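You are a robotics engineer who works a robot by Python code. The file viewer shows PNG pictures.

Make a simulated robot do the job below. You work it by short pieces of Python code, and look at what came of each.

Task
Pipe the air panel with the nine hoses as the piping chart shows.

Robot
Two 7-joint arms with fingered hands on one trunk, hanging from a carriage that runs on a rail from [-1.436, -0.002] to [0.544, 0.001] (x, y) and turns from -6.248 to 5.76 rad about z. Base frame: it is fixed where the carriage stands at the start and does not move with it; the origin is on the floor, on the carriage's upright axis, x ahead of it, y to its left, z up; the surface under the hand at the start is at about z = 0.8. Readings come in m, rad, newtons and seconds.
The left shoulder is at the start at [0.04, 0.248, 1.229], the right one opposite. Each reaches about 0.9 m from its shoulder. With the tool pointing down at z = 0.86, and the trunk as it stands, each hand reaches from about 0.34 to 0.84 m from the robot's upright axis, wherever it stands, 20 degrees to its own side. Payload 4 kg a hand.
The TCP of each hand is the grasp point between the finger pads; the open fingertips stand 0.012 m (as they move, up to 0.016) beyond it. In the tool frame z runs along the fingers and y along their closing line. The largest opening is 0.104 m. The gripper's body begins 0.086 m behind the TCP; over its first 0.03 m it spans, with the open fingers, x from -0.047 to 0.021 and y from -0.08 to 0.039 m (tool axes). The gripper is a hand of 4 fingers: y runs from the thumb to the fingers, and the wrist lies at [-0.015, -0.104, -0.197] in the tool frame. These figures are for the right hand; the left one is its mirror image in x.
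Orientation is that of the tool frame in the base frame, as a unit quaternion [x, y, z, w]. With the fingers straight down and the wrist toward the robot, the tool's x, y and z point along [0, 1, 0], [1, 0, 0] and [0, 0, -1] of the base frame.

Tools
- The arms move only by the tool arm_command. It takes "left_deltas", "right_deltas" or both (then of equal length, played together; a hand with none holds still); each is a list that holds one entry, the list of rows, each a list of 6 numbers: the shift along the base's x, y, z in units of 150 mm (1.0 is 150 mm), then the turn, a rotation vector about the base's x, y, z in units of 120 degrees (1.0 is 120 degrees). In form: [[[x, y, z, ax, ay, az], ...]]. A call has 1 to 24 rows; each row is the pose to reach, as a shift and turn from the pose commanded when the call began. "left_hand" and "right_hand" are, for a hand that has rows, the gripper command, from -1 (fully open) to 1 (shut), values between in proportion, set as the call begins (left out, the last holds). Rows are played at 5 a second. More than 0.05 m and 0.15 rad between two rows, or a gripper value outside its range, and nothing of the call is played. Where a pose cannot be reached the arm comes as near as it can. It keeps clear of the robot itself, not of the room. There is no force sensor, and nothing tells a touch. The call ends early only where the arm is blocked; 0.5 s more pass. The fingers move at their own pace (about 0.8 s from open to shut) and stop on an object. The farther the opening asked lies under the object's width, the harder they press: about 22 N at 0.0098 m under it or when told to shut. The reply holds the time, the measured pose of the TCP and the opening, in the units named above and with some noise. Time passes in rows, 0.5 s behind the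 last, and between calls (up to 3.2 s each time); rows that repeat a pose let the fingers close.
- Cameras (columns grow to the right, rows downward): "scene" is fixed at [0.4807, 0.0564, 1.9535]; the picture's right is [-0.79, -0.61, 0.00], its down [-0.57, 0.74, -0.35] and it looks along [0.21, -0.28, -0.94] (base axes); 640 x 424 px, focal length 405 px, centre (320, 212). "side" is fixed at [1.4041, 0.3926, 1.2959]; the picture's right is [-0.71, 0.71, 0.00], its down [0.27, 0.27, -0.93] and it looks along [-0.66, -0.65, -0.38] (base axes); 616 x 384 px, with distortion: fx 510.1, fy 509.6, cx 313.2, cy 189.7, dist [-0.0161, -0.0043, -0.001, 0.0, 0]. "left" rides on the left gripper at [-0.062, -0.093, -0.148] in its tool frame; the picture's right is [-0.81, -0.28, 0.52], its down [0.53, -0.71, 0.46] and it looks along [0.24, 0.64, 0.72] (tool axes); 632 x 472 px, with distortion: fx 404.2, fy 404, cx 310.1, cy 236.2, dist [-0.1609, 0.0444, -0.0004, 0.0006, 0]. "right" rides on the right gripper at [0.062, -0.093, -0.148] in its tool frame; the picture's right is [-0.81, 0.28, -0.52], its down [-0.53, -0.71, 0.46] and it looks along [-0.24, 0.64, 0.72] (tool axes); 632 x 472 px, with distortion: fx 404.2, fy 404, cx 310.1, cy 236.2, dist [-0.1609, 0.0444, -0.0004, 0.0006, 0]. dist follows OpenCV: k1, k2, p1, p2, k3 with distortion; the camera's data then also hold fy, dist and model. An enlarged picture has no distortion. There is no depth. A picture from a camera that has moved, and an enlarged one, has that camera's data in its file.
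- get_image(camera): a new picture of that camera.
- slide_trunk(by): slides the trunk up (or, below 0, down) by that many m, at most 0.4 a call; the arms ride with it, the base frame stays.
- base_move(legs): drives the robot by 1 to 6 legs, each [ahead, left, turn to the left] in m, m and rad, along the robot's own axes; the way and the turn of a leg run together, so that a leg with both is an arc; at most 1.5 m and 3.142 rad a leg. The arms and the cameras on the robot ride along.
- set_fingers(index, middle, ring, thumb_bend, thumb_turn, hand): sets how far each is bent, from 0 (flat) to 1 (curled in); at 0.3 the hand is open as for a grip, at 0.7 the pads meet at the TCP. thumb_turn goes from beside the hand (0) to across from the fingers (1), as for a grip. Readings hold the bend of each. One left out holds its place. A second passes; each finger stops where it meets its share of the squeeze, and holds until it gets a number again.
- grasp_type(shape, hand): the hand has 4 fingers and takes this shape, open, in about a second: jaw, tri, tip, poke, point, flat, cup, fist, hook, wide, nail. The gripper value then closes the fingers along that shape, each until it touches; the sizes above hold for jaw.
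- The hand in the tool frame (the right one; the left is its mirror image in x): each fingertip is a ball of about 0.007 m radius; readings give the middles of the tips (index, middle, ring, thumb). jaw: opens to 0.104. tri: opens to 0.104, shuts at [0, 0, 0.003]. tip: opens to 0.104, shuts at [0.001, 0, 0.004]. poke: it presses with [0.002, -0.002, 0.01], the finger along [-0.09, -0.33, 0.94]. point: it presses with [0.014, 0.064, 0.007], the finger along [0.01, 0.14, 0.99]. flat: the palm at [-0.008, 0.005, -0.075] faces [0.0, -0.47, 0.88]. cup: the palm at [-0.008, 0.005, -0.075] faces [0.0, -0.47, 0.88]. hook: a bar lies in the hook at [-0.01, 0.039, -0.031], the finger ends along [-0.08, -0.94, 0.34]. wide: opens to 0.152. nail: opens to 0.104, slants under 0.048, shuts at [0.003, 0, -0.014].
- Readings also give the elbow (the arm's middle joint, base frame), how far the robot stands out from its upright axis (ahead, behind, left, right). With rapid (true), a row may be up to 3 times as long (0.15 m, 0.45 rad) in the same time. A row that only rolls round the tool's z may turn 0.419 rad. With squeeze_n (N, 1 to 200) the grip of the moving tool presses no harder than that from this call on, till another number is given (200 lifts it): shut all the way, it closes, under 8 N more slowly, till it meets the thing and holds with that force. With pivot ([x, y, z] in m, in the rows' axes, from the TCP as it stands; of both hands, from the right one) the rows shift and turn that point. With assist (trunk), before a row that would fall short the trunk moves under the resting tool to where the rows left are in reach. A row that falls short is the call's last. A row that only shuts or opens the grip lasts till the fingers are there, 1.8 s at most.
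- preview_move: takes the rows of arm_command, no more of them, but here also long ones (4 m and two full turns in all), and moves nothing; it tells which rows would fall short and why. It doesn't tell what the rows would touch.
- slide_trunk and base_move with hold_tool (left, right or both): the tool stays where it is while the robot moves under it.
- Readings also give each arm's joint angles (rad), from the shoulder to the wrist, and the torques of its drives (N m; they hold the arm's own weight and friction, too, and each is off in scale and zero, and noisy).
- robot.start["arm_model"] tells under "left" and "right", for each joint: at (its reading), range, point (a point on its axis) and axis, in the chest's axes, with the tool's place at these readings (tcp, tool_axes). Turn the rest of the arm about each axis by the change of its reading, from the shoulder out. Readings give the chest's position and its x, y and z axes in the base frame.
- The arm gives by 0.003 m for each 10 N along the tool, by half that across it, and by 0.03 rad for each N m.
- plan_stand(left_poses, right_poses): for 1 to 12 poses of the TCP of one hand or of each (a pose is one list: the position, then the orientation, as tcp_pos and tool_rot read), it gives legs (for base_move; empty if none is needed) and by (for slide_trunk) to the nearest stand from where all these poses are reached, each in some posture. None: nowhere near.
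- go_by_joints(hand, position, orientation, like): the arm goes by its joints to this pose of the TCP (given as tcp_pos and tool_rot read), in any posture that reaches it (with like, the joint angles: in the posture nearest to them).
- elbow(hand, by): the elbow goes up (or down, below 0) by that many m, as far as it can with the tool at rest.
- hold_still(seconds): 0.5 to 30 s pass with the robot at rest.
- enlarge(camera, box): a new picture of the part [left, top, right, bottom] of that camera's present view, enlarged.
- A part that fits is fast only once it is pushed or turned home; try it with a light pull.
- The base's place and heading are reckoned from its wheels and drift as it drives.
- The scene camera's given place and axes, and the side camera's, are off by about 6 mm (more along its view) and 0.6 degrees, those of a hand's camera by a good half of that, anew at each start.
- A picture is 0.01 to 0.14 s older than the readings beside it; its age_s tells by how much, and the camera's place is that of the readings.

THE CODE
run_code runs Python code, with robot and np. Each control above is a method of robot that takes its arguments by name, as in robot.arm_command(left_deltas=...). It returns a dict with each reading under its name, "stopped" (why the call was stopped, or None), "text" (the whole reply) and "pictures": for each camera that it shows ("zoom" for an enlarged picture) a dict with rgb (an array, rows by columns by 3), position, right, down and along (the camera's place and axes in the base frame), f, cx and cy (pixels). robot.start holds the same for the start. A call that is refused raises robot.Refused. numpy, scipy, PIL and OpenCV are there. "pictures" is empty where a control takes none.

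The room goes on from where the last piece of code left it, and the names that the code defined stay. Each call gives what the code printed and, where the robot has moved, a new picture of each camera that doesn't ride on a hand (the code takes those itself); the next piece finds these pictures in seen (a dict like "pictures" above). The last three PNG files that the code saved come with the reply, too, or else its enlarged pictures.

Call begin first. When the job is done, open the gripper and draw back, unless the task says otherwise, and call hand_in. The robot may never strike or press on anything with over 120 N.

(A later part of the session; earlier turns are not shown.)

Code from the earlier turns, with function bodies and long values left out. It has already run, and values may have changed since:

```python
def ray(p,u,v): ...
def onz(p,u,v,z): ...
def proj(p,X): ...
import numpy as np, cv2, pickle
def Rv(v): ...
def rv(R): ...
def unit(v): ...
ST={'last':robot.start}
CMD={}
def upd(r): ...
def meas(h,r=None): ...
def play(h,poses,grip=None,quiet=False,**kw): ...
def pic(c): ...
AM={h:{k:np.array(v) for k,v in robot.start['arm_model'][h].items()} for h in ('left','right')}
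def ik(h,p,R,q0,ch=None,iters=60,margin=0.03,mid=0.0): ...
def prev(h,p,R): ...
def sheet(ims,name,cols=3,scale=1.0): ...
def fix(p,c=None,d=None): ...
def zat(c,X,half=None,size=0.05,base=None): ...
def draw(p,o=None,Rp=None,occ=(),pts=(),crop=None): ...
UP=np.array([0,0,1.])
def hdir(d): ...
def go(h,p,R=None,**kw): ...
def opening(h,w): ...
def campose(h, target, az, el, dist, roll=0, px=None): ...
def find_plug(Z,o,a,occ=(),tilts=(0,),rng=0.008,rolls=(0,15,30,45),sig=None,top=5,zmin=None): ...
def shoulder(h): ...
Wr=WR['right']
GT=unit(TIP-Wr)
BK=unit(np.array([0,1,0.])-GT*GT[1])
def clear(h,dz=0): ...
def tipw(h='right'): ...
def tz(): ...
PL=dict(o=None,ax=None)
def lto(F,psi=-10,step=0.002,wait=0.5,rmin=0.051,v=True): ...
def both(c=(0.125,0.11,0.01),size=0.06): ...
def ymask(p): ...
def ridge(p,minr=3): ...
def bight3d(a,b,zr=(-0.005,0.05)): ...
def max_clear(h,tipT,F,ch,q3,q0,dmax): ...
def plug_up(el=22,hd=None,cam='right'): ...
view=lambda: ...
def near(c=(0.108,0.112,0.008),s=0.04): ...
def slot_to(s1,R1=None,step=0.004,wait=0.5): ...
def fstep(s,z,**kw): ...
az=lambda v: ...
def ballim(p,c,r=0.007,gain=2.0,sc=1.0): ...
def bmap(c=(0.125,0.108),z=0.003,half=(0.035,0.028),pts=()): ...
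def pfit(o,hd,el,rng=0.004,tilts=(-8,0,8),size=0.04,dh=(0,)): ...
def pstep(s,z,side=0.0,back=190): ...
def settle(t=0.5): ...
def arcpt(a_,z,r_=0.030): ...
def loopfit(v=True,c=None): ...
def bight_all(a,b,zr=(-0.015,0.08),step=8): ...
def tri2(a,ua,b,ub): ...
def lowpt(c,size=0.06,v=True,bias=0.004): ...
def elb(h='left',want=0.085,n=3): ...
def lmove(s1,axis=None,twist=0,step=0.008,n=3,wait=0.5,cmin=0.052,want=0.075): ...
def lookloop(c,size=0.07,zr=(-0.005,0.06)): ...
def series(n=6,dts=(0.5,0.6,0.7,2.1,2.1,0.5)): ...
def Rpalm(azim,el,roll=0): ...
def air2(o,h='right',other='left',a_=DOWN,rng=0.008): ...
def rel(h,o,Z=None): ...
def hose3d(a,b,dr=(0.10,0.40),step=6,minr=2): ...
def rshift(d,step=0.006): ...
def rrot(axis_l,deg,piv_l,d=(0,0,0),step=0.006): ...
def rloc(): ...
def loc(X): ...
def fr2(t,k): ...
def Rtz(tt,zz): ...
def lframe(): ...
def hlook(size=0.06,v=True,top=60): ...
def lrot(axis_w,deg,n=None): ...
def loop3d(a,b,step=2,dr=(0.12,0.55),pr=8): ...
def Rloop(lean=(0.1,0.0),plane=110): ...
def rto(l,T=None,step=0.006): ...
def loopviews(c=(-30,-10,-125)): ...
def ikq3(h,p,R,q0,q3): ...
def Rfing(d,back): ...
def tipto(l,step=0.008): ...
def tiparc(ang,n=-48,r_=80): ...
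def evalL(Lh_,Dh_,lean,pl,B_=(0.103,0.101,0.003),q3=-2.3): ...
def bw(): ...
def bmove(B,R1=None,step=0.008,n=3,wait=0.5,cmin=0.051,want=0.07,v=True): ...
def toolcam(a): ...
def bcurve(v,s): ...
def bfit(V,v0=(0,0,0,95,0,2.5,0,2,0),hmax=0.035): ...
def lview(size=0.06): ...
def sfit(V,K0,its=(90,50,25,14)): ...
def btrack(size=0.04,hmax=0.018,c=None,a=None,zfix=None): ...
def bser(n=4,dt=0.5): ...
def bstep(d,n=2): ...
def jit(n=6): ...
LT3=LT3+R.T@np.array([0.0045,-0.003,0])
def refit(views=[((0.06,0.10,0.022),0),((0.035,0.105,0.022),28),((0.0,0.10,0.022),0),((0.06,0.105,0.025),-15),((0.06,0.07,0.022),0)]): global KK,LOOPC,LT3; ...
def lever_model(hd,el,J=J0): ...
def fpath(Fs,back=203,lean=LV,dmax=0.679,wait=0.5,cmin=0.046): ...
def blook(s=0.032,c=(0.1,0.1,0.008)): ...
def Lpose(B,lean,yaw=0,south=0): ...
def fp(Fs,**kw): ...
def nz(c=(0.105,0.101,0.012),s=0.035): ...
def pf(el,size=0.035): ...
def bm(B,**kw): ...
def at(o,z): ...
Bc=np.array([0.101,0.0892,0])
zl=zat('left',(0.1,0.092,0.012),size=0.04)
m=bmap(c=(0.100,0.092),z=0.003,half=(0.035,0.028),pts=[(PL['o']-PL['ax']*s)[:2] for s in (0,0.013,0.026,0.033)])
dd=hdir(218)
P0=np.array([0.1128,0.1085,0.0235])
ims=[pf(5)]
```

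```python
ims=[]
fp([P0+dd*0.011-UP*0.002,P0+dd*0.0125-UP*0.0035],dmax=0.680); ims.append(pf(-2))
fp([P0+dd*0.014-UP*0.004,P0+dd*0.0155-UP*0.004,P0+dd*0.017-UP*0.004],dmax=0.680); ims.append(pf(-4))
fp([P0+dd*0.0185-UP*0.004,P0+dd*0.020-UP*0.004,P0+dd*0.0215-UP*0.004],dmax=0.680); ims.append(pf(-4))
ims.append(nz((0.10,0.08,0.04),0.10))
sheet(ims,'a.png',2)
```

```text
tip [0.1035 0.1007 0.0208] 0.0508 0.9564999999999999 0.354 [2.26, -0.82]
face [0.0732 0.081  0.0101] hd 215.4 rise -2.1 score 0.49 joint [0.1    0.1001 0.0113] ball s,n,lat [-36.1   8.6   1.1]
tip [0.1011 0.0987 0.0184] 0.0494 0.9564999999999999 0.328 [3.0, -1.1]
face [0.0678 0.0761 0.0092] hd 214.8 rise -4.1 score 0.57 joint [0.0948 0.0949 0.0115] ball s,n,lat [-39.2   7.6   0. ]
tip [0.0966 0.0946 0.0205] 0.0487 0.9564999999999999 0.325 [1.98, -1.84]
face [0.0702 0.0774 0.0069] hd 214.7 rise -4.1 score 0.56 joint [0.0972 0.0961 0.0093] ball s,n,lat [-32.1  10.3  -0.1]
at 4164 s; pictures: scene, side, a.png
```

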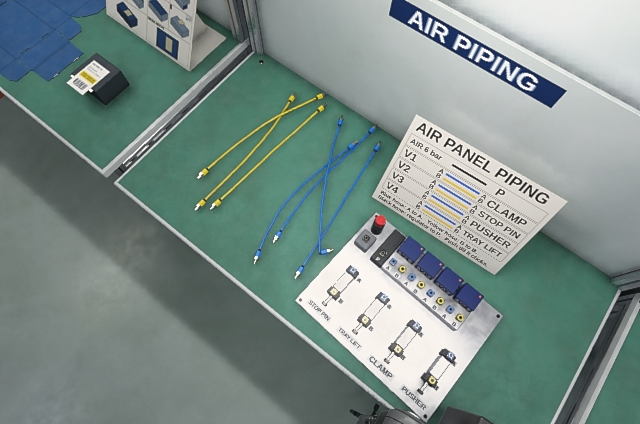

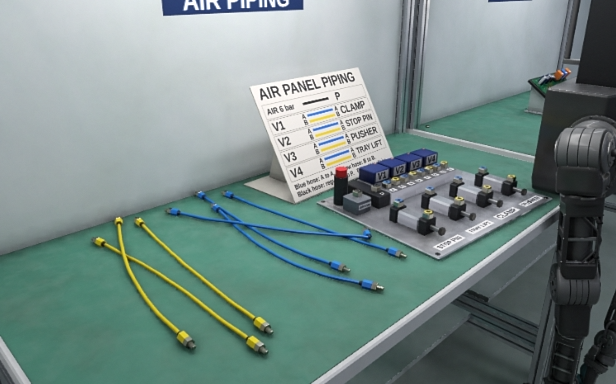

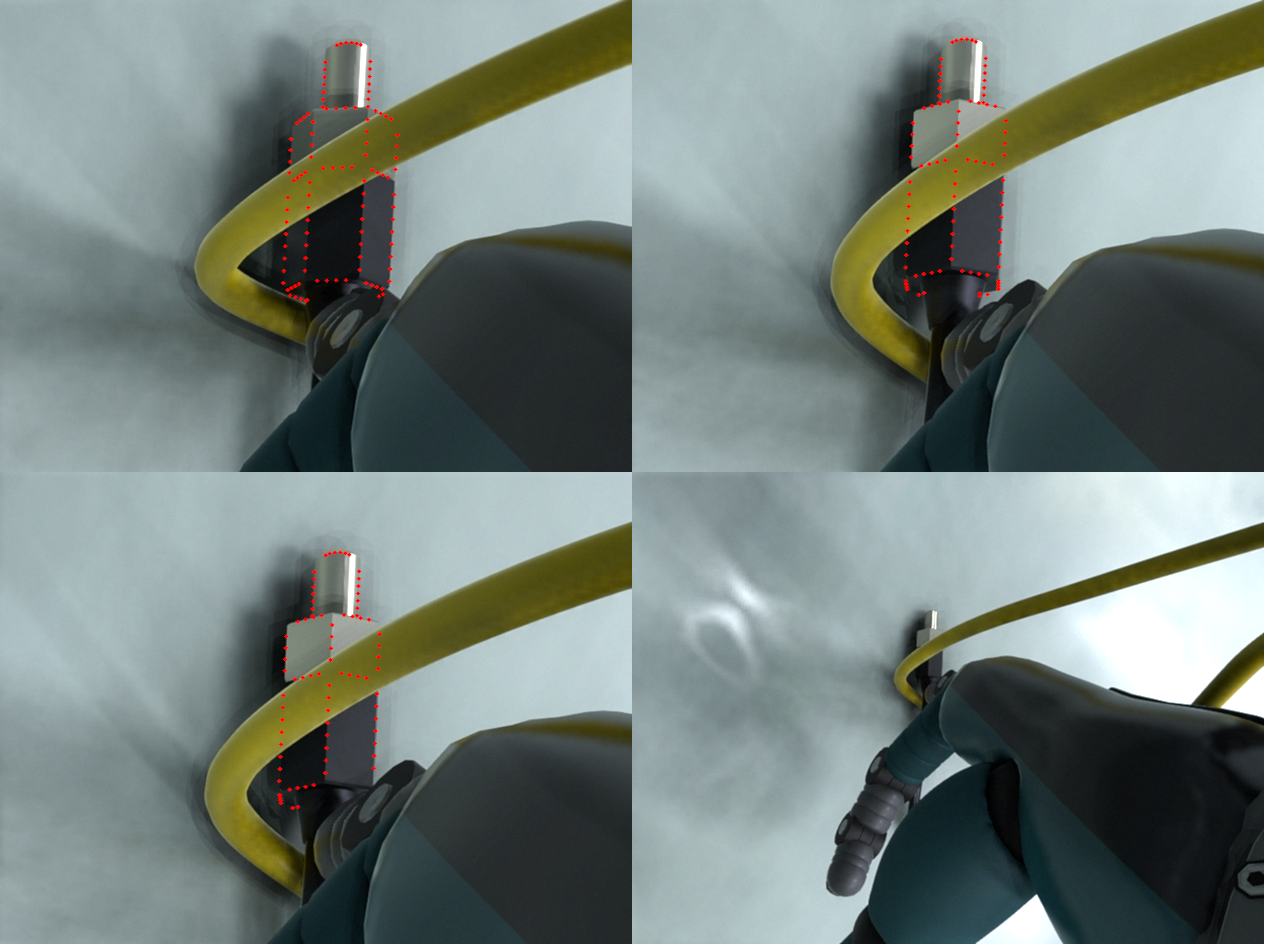

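```python
Fc=P0+dd*0.0215-UP*0.004
fp([Fc+UP*0.003,Fc+UP*0.007+[0.002,0,0],Fc+UP*0.012+[0.008,0.002,0],Fc+UP*0.016+[0.018,0.004,0],Fc+UP*0.018+[0.03,0.006,0],Fc+UP*0.02+[0.045,0.01,0]],dmax=0.680)
LN=[-0.07,-0.09,0]; fp([(0.15,0.11,0.045)],dmax=0.680)
LN=[0,-0.1,0]; fp([(0.16,0.115,0.05)],dmax=0.680)
im=pf(-4)
m=bmap(c=(0.100,0.098),z=0.006,half=(0.04,0.028),pts=[(PL['o']-PL['ax']*s)[:2] for s in (0,0.013,0.026,0.033)])
zr=pic('right'); zl=pic('left')
sheet([im,np.clip(np.array(m,float)*1.2,0,255),zr['rgb'],zl['rgb']],'a.png',2)
print(bw(),clear('left'),ST['last']['left_joint angles'],ST['last']['left_bend'])
```

```text
tip [0.1396 0.105  0.0403] 0.064 0.9564999999999999 0.742 [3.59, 1.17]
tip [0.1488 0.1106 0.0464] 0.0701 0.9564999999999999 0.82 [3.4, 0.86]
tip [0.1588 0.1161 0.0518] 0.0747 0.9564999999999999 0.887 [3.29, 0.69]
face [0.0706 0.0764 0.0052] hd 215.5 rise -3.2 score 0.53 joint [0.0975 0.0955 0.007 ] ball s,n,lat [-97.5  39.5  20.4]
[ 0.102   0.095  -0.0035] 0.0521 [0.408, -0.155, -2.225, 0.595, -1.227, 0.367, -2.672] [0.78, 0.8, 0.8, 0.58, 1.0]
at 4169 s; pictures: scene, side, a.png
```

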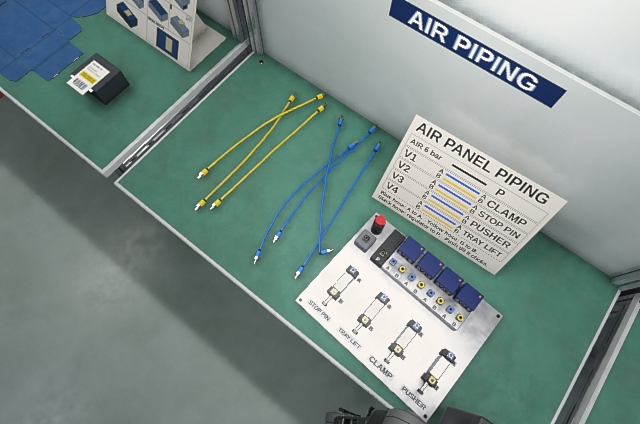

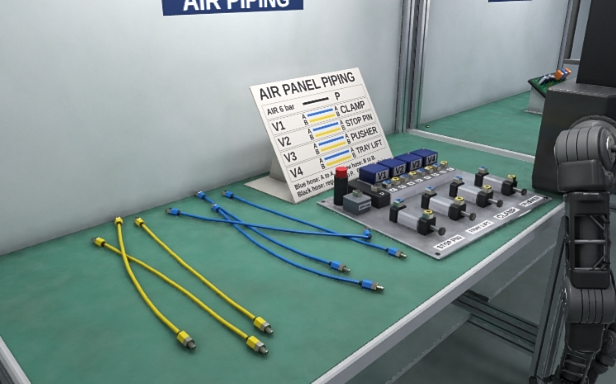

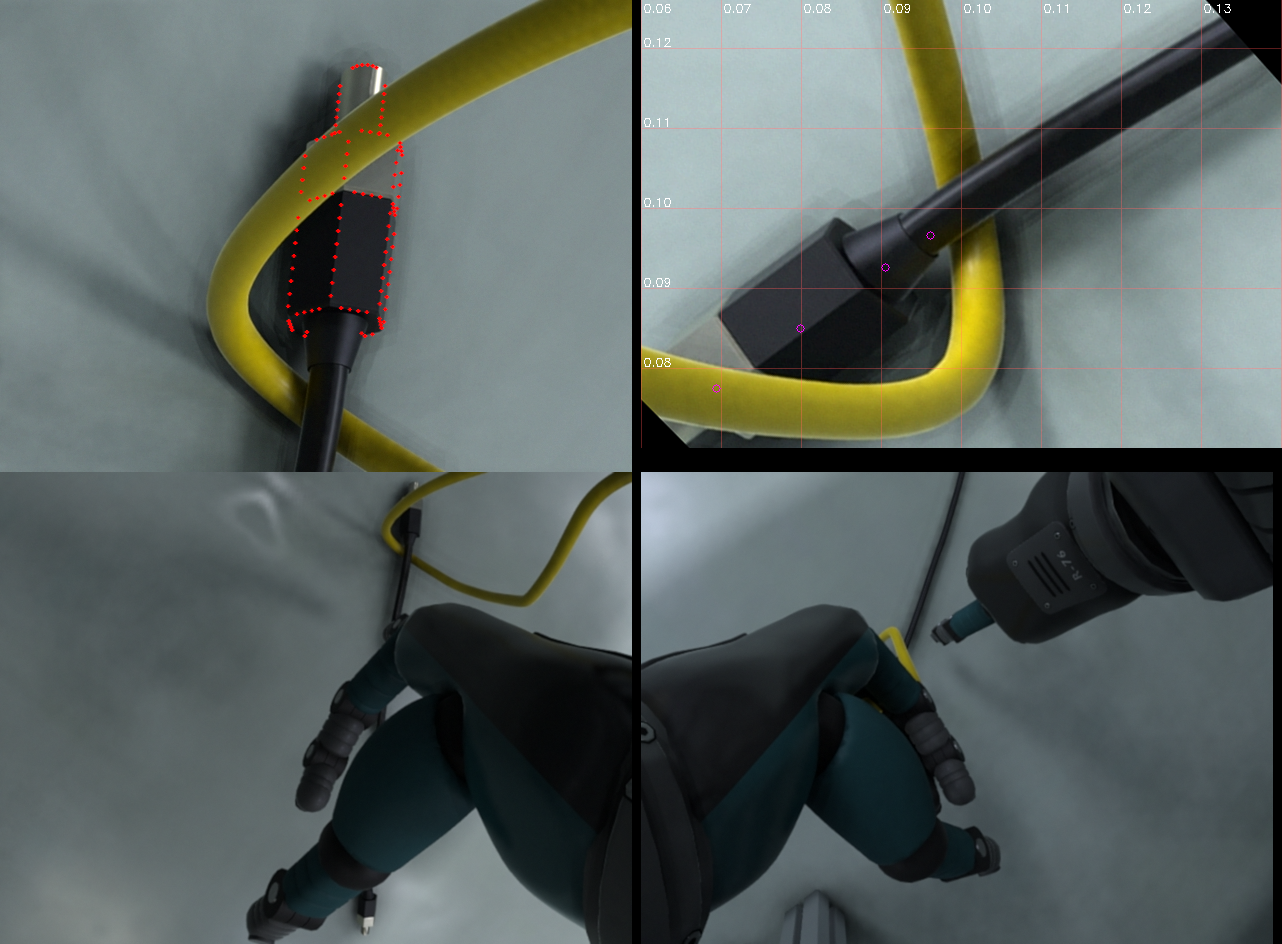

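```python
print('left', np.round(CMD['left'][0],4), np.round(CMD['left'][1],2), LT3, campose('left',*CMD['left']) if False else '')
print(ST['last']['right_joint angles'], ST['last']['right_bend'], Wr, GT, BK)
```

```text
left [0.0877 0.0646 0.1863] [[-0.9   0.33  0.28]
 [-0.04  0.58 -0.82]
 [-0.43 -0.75 -0.51]] [0.0672 0.1642 0.0753] 
[0.321, 0.34, -2.058, 0.883, 0.347, -0.586, 0.098] [0.8, 0.0, 0.8, 0.34, 0.97] [-0.015  -0.1044 -0.1973] [0.0146 0.7647 0.6443] [-0.0173  0.6444 -0.7645]
at 4169 s; pictures: none, as the robot has not moved
```

```python
G0=unit(-Wr); B0=unit(np.array([0,1,0])-G0*G0[1])
def gpose(F,back,lean=(0,0,0),S=None):
    S=shoulder('right') if S is None else S; u=unit(unit(np.array(F)-S)+np.array(lean))
    w=hdir(back); w=unit(w-u*(w@u)); R=np.c_[u,w,np.cross(u,w)]@np.c_[G0,B0,np.cross(G0,B0)].T
    return np.array(F,float),R,np.linalg.norm(np.array(F)+R@Wr-S)
print(AM['right']['range'].T)
qn=np.array(ST['last']['right_joint angles'])
for back in (125,150,186,230,270,305):
    for ln in ((0,0,0),(-0.15,0,0),(-0.15,-0.1,0)):
        p,R,d=gpose((0.145,0.13,0.085),back,ln); q,e=ik('right',p,R,qn)
        print(back,ln,round(d,3),np.round(q,2),round(e,4),'cam',np.round(p+R@[0.062,-0.093,-0.148],3),'wr',np.round(p+R@Wr,3), 'x',np.round(R[:,0],2))
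```

```text
[[-1.1519 -0.4014 -2.5656  0.0349 -2.8623 -2.0071 -3.002 ]
 [ 2.9671  2.5656  2.5656  2.5133  2.8623  2.0071  3.002 ]]
125 (0, 0, 0) 0.657 [-0.01  0.25 -1.27  0.69 -0.56 -0.3   1.24] 0.0 cam [0.111 0.061 0.254] wr [0.167 0.111 0.307] x [-0.8  -0.59 -0.04]
125 (-0.15, 0, 0) 0.66 [-0.12  0.22 -0.9   0.65 -0.51 -0.03  0.89] 0.0002 cam [0.136 0.062 0.257] wr [0.199 0.112 0.301] x [-0.8  -0.59  0.08]
125 (-0.15, -0.1, 0) 0.662 [ 0.03  0.28 -1.31  0.63  0.07 -0.07  0.72] 0.0002 cam [0.136 0.079 0.263] wr [0.2   0.134 0.302] x [-0.8  -0.59  0.14]
150 (0, 0, 0) 0.657 [ 0.04  0.26 -1.42  0.69 -0.54 -0.24  0.92] 0.0001 cam [0.139 0.045 0.25 ] wr [0.167 0.111 0.307] x [-0.47 -0.88 -0.09]
150 (-0.15, 0, 0) 0.66 [-0.09  0.25 -1.02  0.65 -0.59  0.02  0.64] 0.0001 cam [0.163 0.045 0.249] wr [0.199 0.112 0.301] x [-0.48 -0.87 -0.02]
150 (-0.15, -0.1, 0) 0.662 [ 0.09  0.28 -1.47  0.63  0.02 -0.    0.48] 0.0 cam [0.163 0.062 0.257] wr [0.2   0.134 0.302] x [-0.48 -0.87  0.07]
186 (0, 0, 0) 0.657 [ 0.14  0.26 -1.71  0.69 -0.41 -0.19  0.46] 0.0 cam [0.185 0.045 0.245] wr [0.167 0.111 0.307] x [ 0.13 -0.98 -0.16]
186 (-0.15, 0, 0) 0.66 [-0.02  0.28 -1.25  0.65 -0.68  0.07  0.31] 0.0 cam [0.209 0.046 0.238] wr [0.199 0.112 0.301] x [ 0.12 -0.98 -0.18]
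186 (-0.15, -0.1, 0) 0.662 [ 0.16  0.28 -1.71  0.63 -0.09  0.07  0.18] 0.0002 cam [0.209 0.062 0.245] wr [0.2   0.134 0.302] x [ 0.12 -0.99 -0.08]
230 (0, 0, 0) 0.657 [ 0.29  0.2  -2.17  0.69 -0.16 -0.16 -0.1 ] 0.0 cam [0.227 0.081 0.244] wr [0.167 0.111 0.307] x [ 0.77 -0.6  -0.2 ]
230 (-0.15, 0, 0) 0.66 [ 0.11  0.29 -1.64  0.65 -0.73  0.06 -0.04] 0.0001 cam [0.25  0.083 0.23 ] wr [0.199 0.112 0.301] x [ 0.75 -0.59 -0.31]
230 (-0.15, -0.1, 0) 0.662 [ 0.26  0.26 -2.01  0.63 -0.23  0.11 -0.18] 0.0001 cam [0.251 0.099 0.234] wr [0.2   0.134 0.302] x [ 0.76 -0.6  -0.25]
270 (0, 0, 0) 0.657 [ 0.38  0.11 -2.54  0.69  0.18 -0.16 -0.74] 0.0001 cam [0.235 0.131 0.247] wr [0.167 0.111 0.307] x [ 0.99  0.04 -0.16]
270 (-0.15, 0, 0) 0.66 [ 0.26  0.25 -2.1   0.65 -0.68 -0.01 -0.34] 0.0002 cam [0.257 0.132 0.232] wr [0.199 0.112 0.301] x [ 0.95  0.04 -0.31]
270 (-0.15, -0.1, 0) 0.662 [ 0.33  0.21 -2.29  0.63 -0.34  0.09 -0.49] 0.0002 cam [0.257 0.148 0.232] wr [0.2   0.134 0.302] x [ 0.95  0.03 -0.31]
305 (0, 0, 0) 0.657 [ 0.38  0.11 -2.54  0.69  0.53 -0.24 -1.69] 0.0001 cam [0.213 0.171 0.253] wr [0.167 0.111 0.307] x [ 0.79  0.61 -0.1 ]
305 (-0.15, 0, 0) 0.66 [ 0.36  0.16 -2.51  0.65 -0.42 -0.09 -0.8 ] 0.0 cam [0.237 0.17  0.241] wr [0.199 0.112 0.301] x [ 0.77  0.6  -0.21]
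305 (-0.15, -0.1, 0) 0.662 [ 0.39  0.15 -2.54  0.63 -0.54  0.04 -0.65] 0.0002 cam [0.236 0.187 0.236] wr [0.2   0.134 0.302] x [ 0.76  0.59 -0.27]
at 4169 s; pictures: none, as the robot has not moved
```

```python
p,R,d=gpose((0.22,0.135,0.125),186,(-0.05,-0.05,0)); r=go('right',p,R,step=0.012,astep=0.05); print(r['right_joint angles'],clear('right'),tz())
upd(robot.grasp_type(shape='tri',hand='right')); print(ST['last']['right_fingertips'],ST['last']['right_opening'] if 'right_opening' in ST['last'] else ST['last'].keys())
for back in (210,235,260,280,300):
    p,R,d=gpose((0.22,0.15,0.125),back,(-0.1,0,0)); r=go('right',p,R,step=0.012,astep=0.09)
    print(back,r['right_joint angles'],clear('right'),clear('left'),tz())
    if r['bad'] or clear('right')<0.055 or clear('left')<0.049: break
settle(0.5)
zr=pic('right'); zl=pic('left')
sheet([zr['rgb'],zl['rgb']],'a.png',2)
```

```text
[0.251, 0.559, -1.836, 1.08, -0.175, -0.288, 0.321] 0.0695 0.9564999999999999
[[0.0088, 0.0554, 0.0041], [-0.0082, 0.06, 0.0043], [-0.025, -0.008, -0.0534], [0.0006, -0.0589, 0.0018]] 0.0959
210 [0.281, 0.56, -1.904, 1.065, -0.38, -0.223, 0.143] 0.0717 0.0519 0.9564999999999999
235 [0.417, 0.499, -2.189, 1.065, -0.37, -0.239, -0.044] 0.0882 0.0516 0.9564999999999999
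260 [0.489, 0.447, -2.351, 1.061, -0.192, -0.243, -0.499] 0.0952 0.052 0.9564999999999999
280 [0.51, 0.429, -2.398, 1.065, -0.014, -0.265, -0.969] 0.0975 0.0522 0.9564999999999999
300 [0.518, 0.419, -2.419, 1.066, 0.141, -0.314, -1.443] 0.0988 0.0522 0.9564999999999999
at 4180 s; pictures: scene, side, a.png
```

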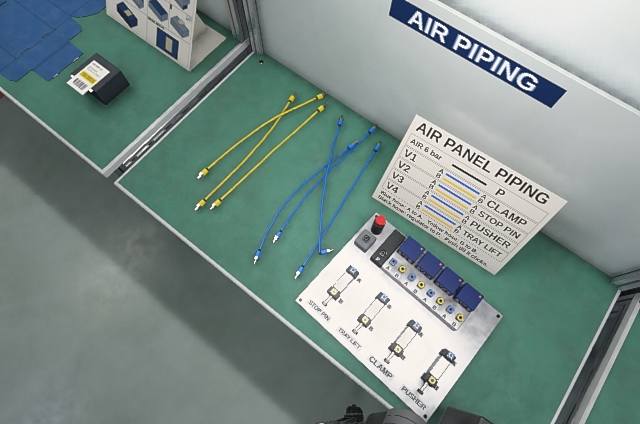

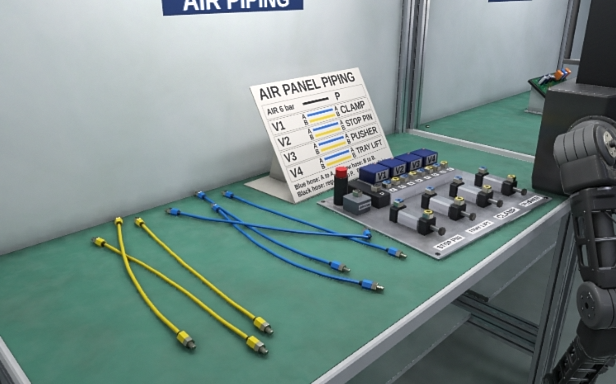

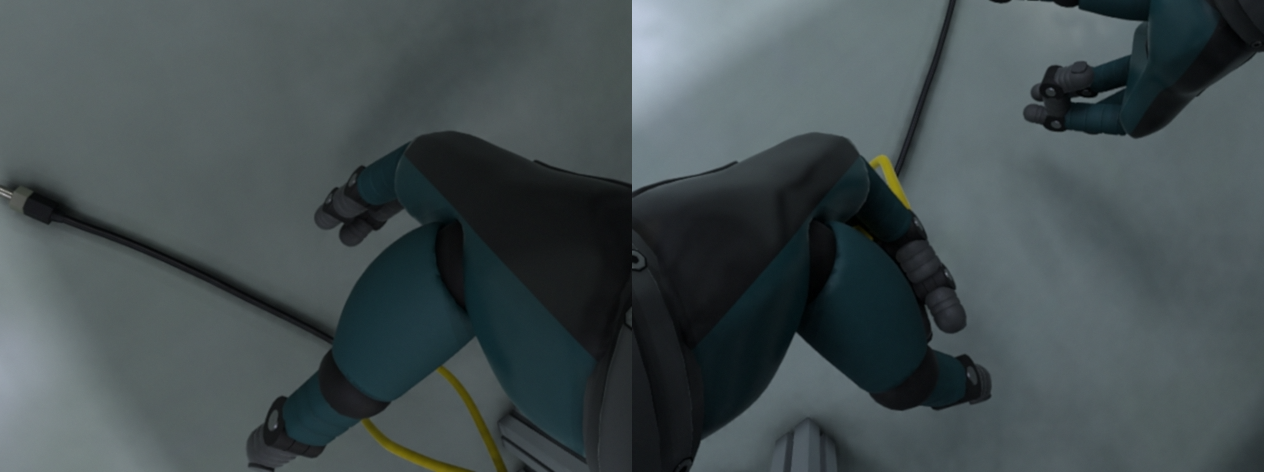

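```python
for back in (275,250,225,200):
    p,R,d=gpose((0.24,0.145,0.125),back,(-0.05,-0.05,0)); r=go('right',p,R,step=0.012,astep=0.09)
    if r['bad'] or clear('right')<0.055 or clear('left')<0.049: print('STOP'); break
print(r['right_joint angles'],clear('right'),clear('left'),tz())
ims=[]
for B in ((0.103,0.096,0.004),(0.106,0.099,0.012),(0.110,0.102,0.022),(0.114,0.105,0.034)):
    bm(B,step=0.003,wait=0.6); print(np.round(bw(),4),clear('left'),ST['last']['left_joint angles'])
    ims.append(nz((0.10,0.095,B[2]*0.7),0.05))
sheet(ims,'a.png',2)
```

```text
STOP
[0.01, 0.583, -1.358, 1.068, 0.309, -0.288, -0.773] 0.0422 0.0537 0.9564999999999999
[0.103 0.096 0.004] 0.0546 [0.419, -0.113, -2.155, 0.677, -1.412, 0.384, -2.545]
[0.106 0.099 0.012] 0.0651 [0.524, -0.166, -2.403, 0.731, -1.138, 0.297, -2.545]
[0.11  0.102 0.022] 0.0709 [0.548, -0.141, -2.361, 0.806, -1.316, 0.307, -2.388]
[0.114 0.105 0.034] 0.0693 [0.534, -0.082, -2.22, 0.878, -1.573, 0.375, -2.255]
at 4199 s; pictures: scene, side, a.png
```

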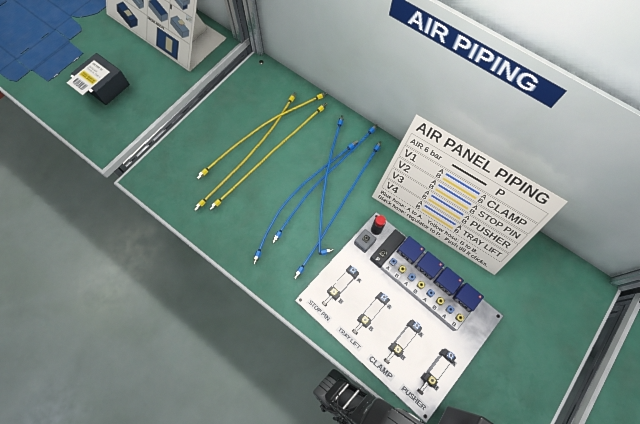

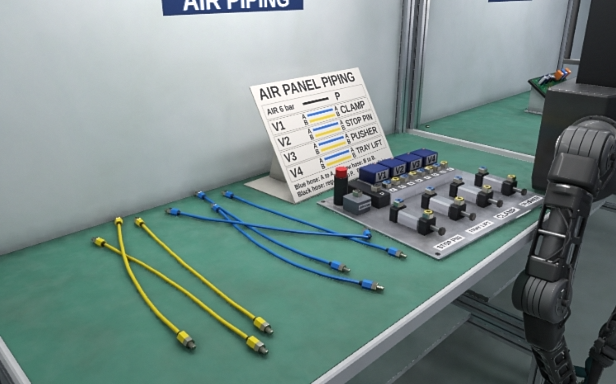

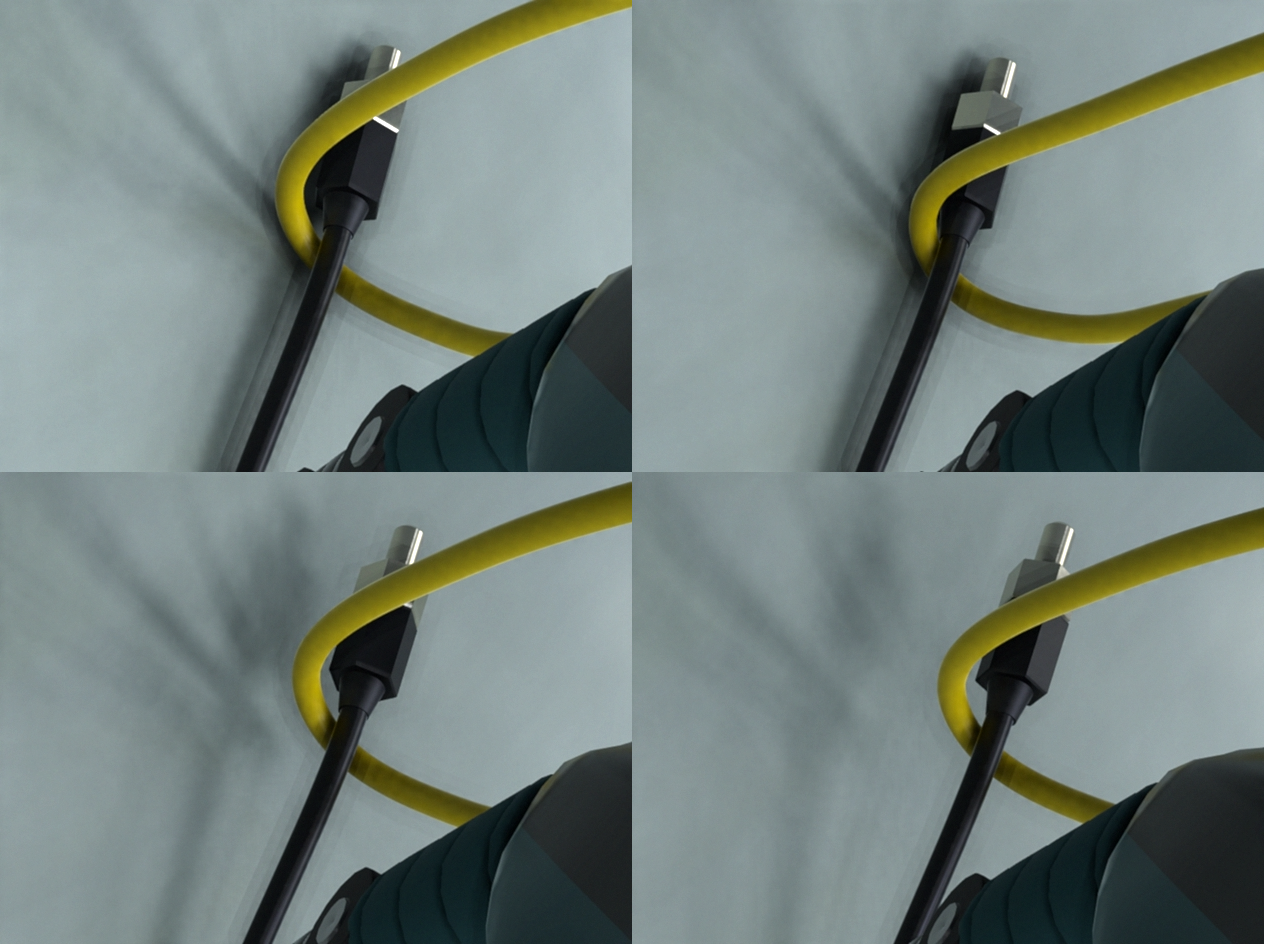

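```python
print(ST['last']['right_joint torques'],clear('right'),ST['last']['right_joint angles'],ST['last']['right_elbow'])
elb('right',0.075)
print(ST['last']['right_joint torques'],clear('right'),ST['last']['right_joint angles'],tz())
zr=pic('right'); zl=pic('left')
sheet([zr['rgb'],zl['rgb']],'a.png',2)
```

```text
[1.64, 4.77, 1.08, 4.27, 0.2, 0.23, 0.01] 0.04 [0.009, 0.585, -1.36, 1.07, 0.309, -0.288, -0.775] [0.3865, 0.0736, 0.6683]
[4.71, 3.76, 1.06, 3.44, 0.18, 0.28, -0.04] 0.0835 [0.377, 0.539, -2.07, 1.07, -0.234, -0.274, 0.328] 0.9564999999999999
at 4203 s; pictures: scene, side, a.png
```

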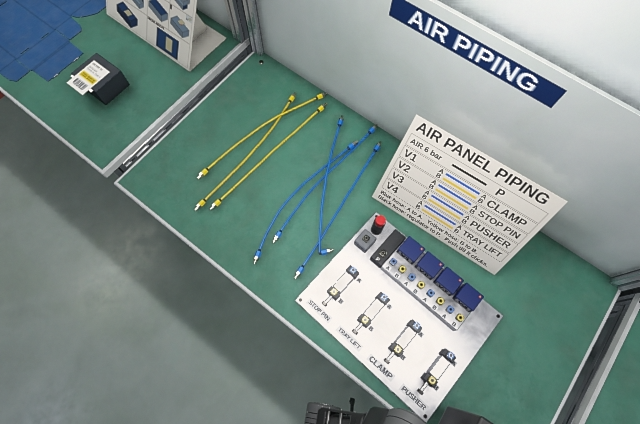

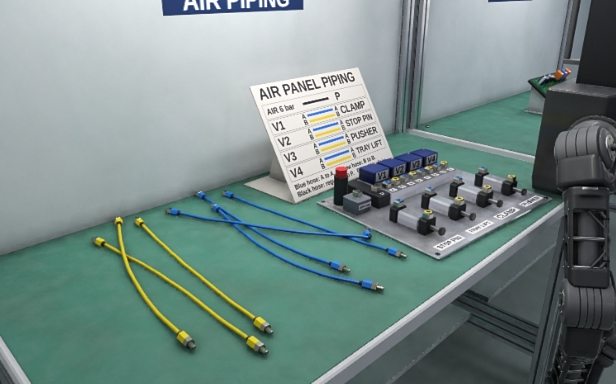

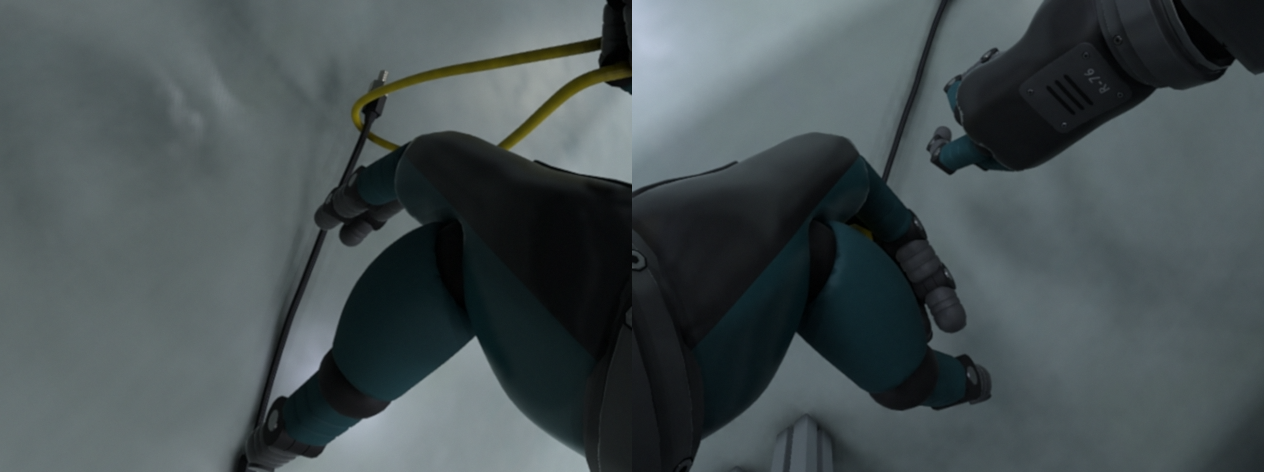

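```python
def rgo(F,back,lean,step=0.012,astep=0.07,cmin=0.065):
    p1,R1,d=gpose(F,back,lean); p,R=CMD['right']; w=rv(R1@R.T)
    N=max(1,int(np.ceil(max(np.linalg.norm(p1-p)/step,np.linalg.norm(w)/astep))))
    poses=[(p+(p1-p)*k/N,Rv(w*k/N)@R) for k in range(1,N+1)]
    t=prev('right',p1,R1)
    if not t.startswith('every'): print(t[:300]); raise RuntimeError('reach')
    for i in range(0,N,3):
        r=play('right',poses[i:i+3])
        if r['bad']: raise RuntimeError('arm')
        if clear('right')<cmin: elb('right',0.08)
        if clear('left')<0.055: elb('left',0.065)
    print('R',np.round(p1,3),round(d,3),r['right_joint angles'],clear('right'),clear('left'),tz())
rgo((0.285,0.16,0.15),200,(-0.05,-0.05,0))
ims=[]
for B in ((0.118,0.108,0.048),(0.122,0.111,0.062),(0.126,0.114,0.075),(0.130,0.117,0.088)):
    bm(B,step=0.003,wait=0.6); print(np.round(bw(),4),clear('left'),ST['last']['left_joint angles'])
    ims.append(nz((B[0]-0.012,B[1]-0.009,B[2]-0.006),0.05))
sheet(ims,'a.png',2)
```

```text
R [0.285 0.16  0.15 ] 0.592 [0.476, 0.644, -2.162, 1.21, -0.204, -0.335, 0.33] 0.0964 0.0694 0.9564999999999999
[0.118 0.108 0.048] 0.0672 [0.515, -0.021, -2.087, 0.965, -1.784, 0.457, -2.157]
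[0.122 0.111 0.062] 0.0671 [0.515, 0.007, -2.033, 1.028, -1.876, 0.503, -2.098]
[0.126 0.114 0.075] 0.0723 [0.545, 0.019, -2.035, 1.087, -1.913, 0.524, -2.033]
[0.13  0.117 0.088] 0.074 [0.564, 0.028, -2.032, 1.133, -1.925, 0.543, -1.998]
at 4218 s; pictures: scene, side, a.png
```

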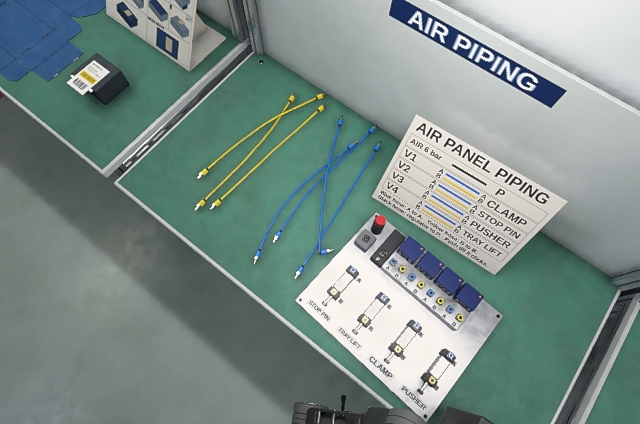

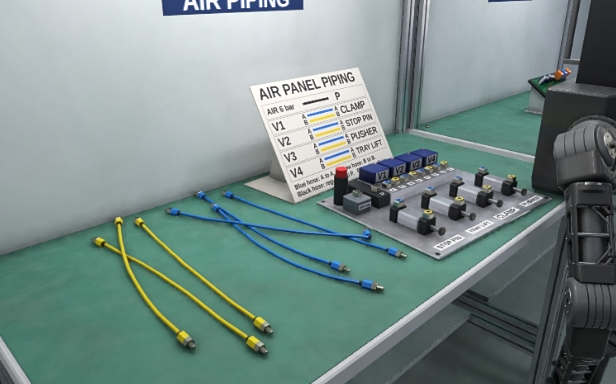

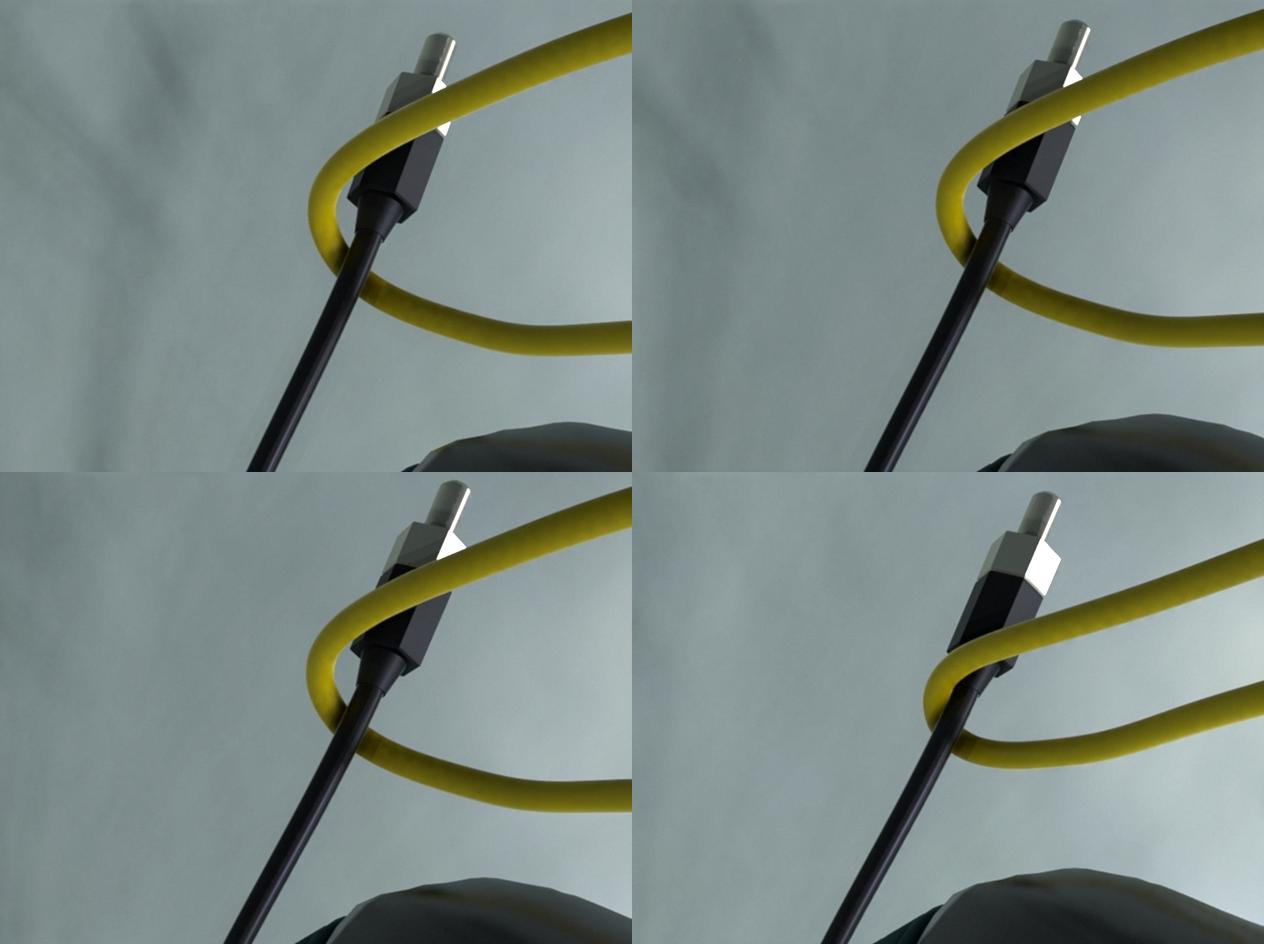

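```python
ims=[]
for B in ((0.133,0.119,0.100),(0.136,0.121,0.112)):
    bm(B,step=0.003,wait=0.6); print(np.round(bw(),4),clear('left'),ST['last']['left_joint angles'],ST['last']['left_bend'])
    ims.append(nz((B[0]-0.012,B[1]-0.009,B[2]-0.006),0.05))
zr=fix(pic('right')); zl=fix(pic('left'))
sheet(ims+[zr['rgb'],zl['rgb']],'a.png',2)
```

```text
[0.133 0.119 0.1  ] 0.0784 [0.59, 0.04, -2.032, 1.194, -1.977, 0.564, -1.927] [0.78, 0.8, 0.8, 0.58, 1.0]
[0.136 0.121 0.112] 0.0809 [0.613, 0.051, -2.028, 1.246, -2.004, 0.586, -1.881] [0.78, 0.8, 0.8, 0.58, 1.0]
at 4226 s; pictures: scene, side, a.png
```

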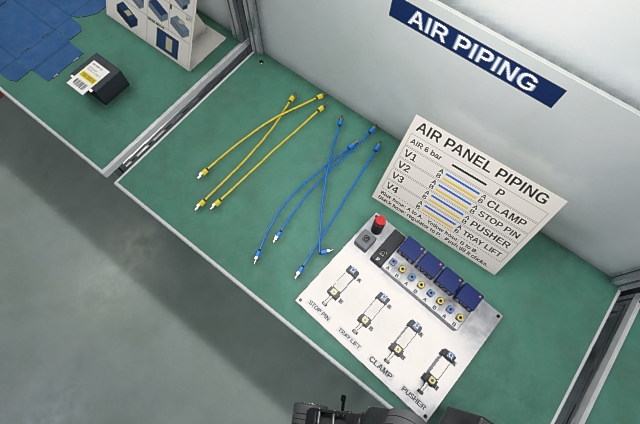

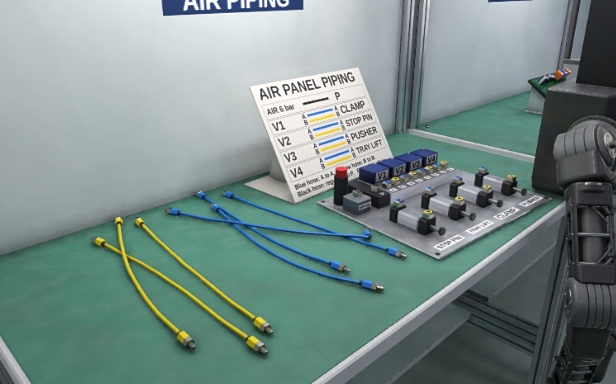

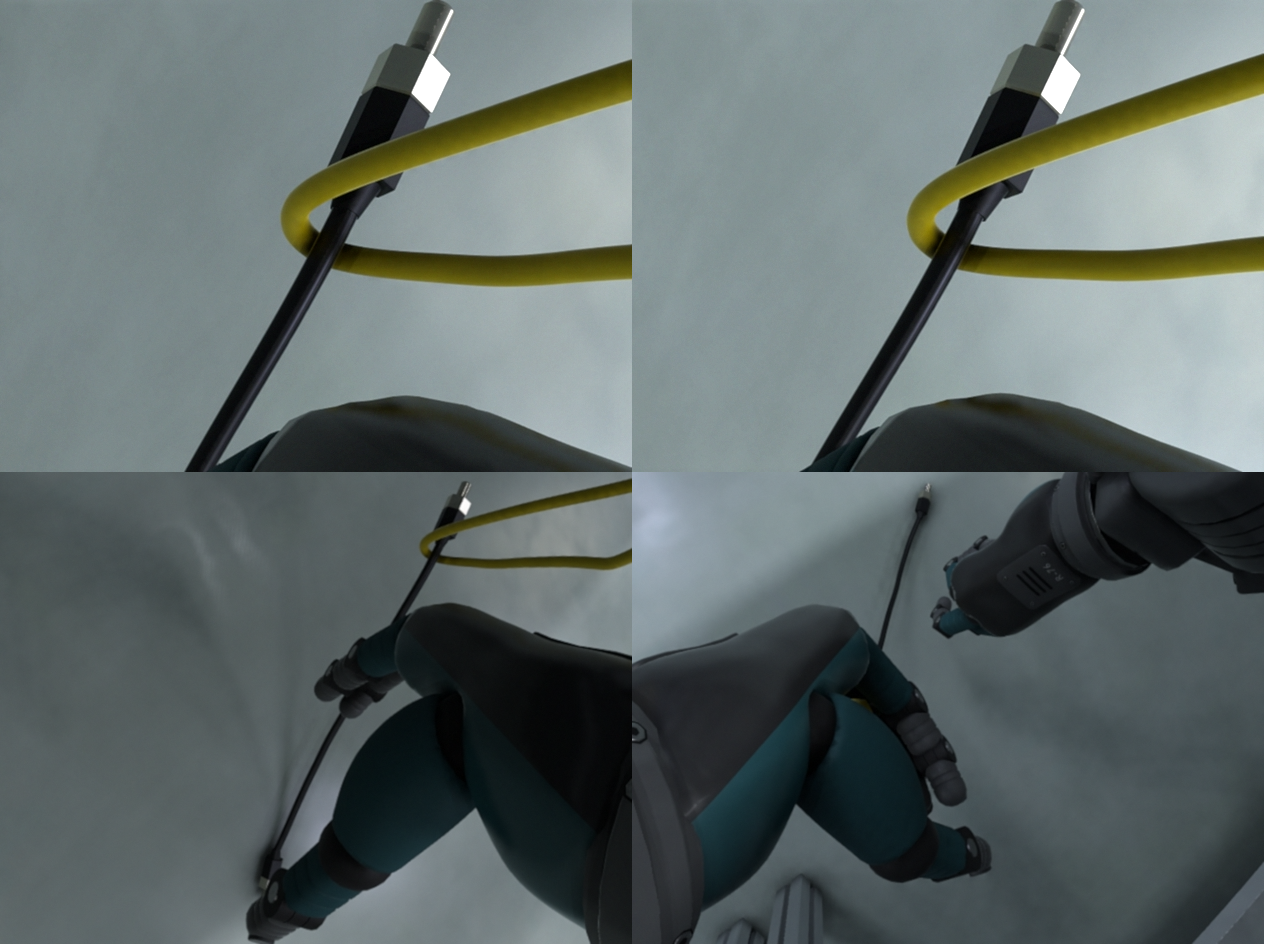

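```python
PL.update(o=np.array([0.095,0.09,0.118]),ax=hdir(218)*np.cos(0.3)+UP*np.sin(0.3),hd=218)
Z=zat('right',(0.11,0.10,0.11),size=0.05)
o0,d0=ray(zr,460,27); 
best=None
for t in (0.26,0.28,0.30,0.32):
    for el in (10,25):
        a1=hdir(218)*np.cos(np.radians(el))+UP*np.sin(np.radians(el))
        r_=find_plug(Z,o0+unit(d0)*t,a1,(),tilts=(-6,0,6),rng=0.006,top=3,sig=[0.01]*3+[0.15]*3)
        if best is None or r_[2]>best[2]: best=r_
o1,Q,s=best[:3]; print(np.round(o1,4),az(Q[:,2]),np.degrees(np.arcsin(Q[2,2])),s,np.round(o1-Q[:,2]*0.033,4))
print(np.round(zr['position'],3),np.round(zl['position'],3))
Lp=np.array([(288,42),(275,80),(262,130),(251,175),(238,228)],float)
for uv in [(437,80),(420,110),(402,142),(340,245),(305,310),(280,380)]:
    o,d=ray(zr,*uv); ts=np.arange(0.15,0.45,0.0005); X=o+unit(d)*ts[:,None]; q=proj(zl,X)
    e=np.abs(q[:,0]-np.interp(q[:,1],Lp[:,1],Lp[:,0])); e[(q[:,1]<30)|(q[:,1]>228)]=999; i=e.argmin(); print(uv,np.round(X[i],4),round(e[i],1),np.round(q[i]))
print(onz(zr,273,388,0.007),onz(zl,290,36,0.007))
sheet([draw(Z,o1,Q)],'a.png',1)
```

```text
[0.0832 0.097  0.1204] -143.9 20.40407053683387 0.627634284699014 [0.1082 0.1152 0.1089]
[0.322 0.084 0.31 ] [0.108 0.16  0.472]
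(437, 80) [0.1466 0.1087 0.1379] 27.0 [265. 228.]
(420, 110) [0.1369 0.1237 0.1031] 0.1 [240. 219.]
(402, 142) [0.1539 0.1364 0.0923] 0.1 [246. 197.]
(340, 245) [0.2139 0.1808 0.0502] 0.1 [262. 130.]
(305, 310) [0.2574 0.2138 0.0252] 0.1 [273.  88.]
(280, 380) [0.3052 0.2497 0.0186] 0.1 [288.  43.]
[0.3131 0.2576 0.007 ] [0.3177 0.2576 0.007 ]
at 4228 s; pictures: a.png
```

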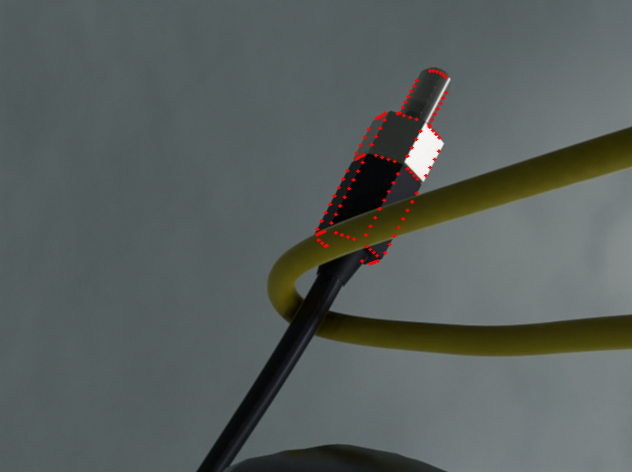

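```python
bm((0.140,0.124,0.127),step=0.003,wait=0.6); print(np.round(bw(),4),clear('left'))
im0=nz((0.128,0.115,0.12),0.05)
rgo((0.27,0.18,0.16),306,(-0.1,0,0))
r=play('right',[CMD['right']]*4,grip=opening('right',0.06))
rgo((0.22,0.175,0.135),306,(-0.15,0,0),step=0.008)
settle(0.5)
zr=fix(pic('right')); zl=fix(pic('left'))
sheet([im0,draw(zr,pts=[meas('right')[0]]),zl['rgb']],'a.png',2)
```

```text
[0.14  0.124 0.127] 0.0842
R [0.27 0.18 0.16] 0.585 [0.661, 0.538, -2.506, 1.253, 0.106, -0.41, -1.504] 0.113 0.084 0.9564999999999999
R [0.22  0.175 0.135] 0.608 [0.487, 0.517, -2.248, 1.096, 0.129, -0.297, -1.709] 0.0971 0.0847 0.9564999999999999
at 4247 s; pictures: scene, side, a.png
```

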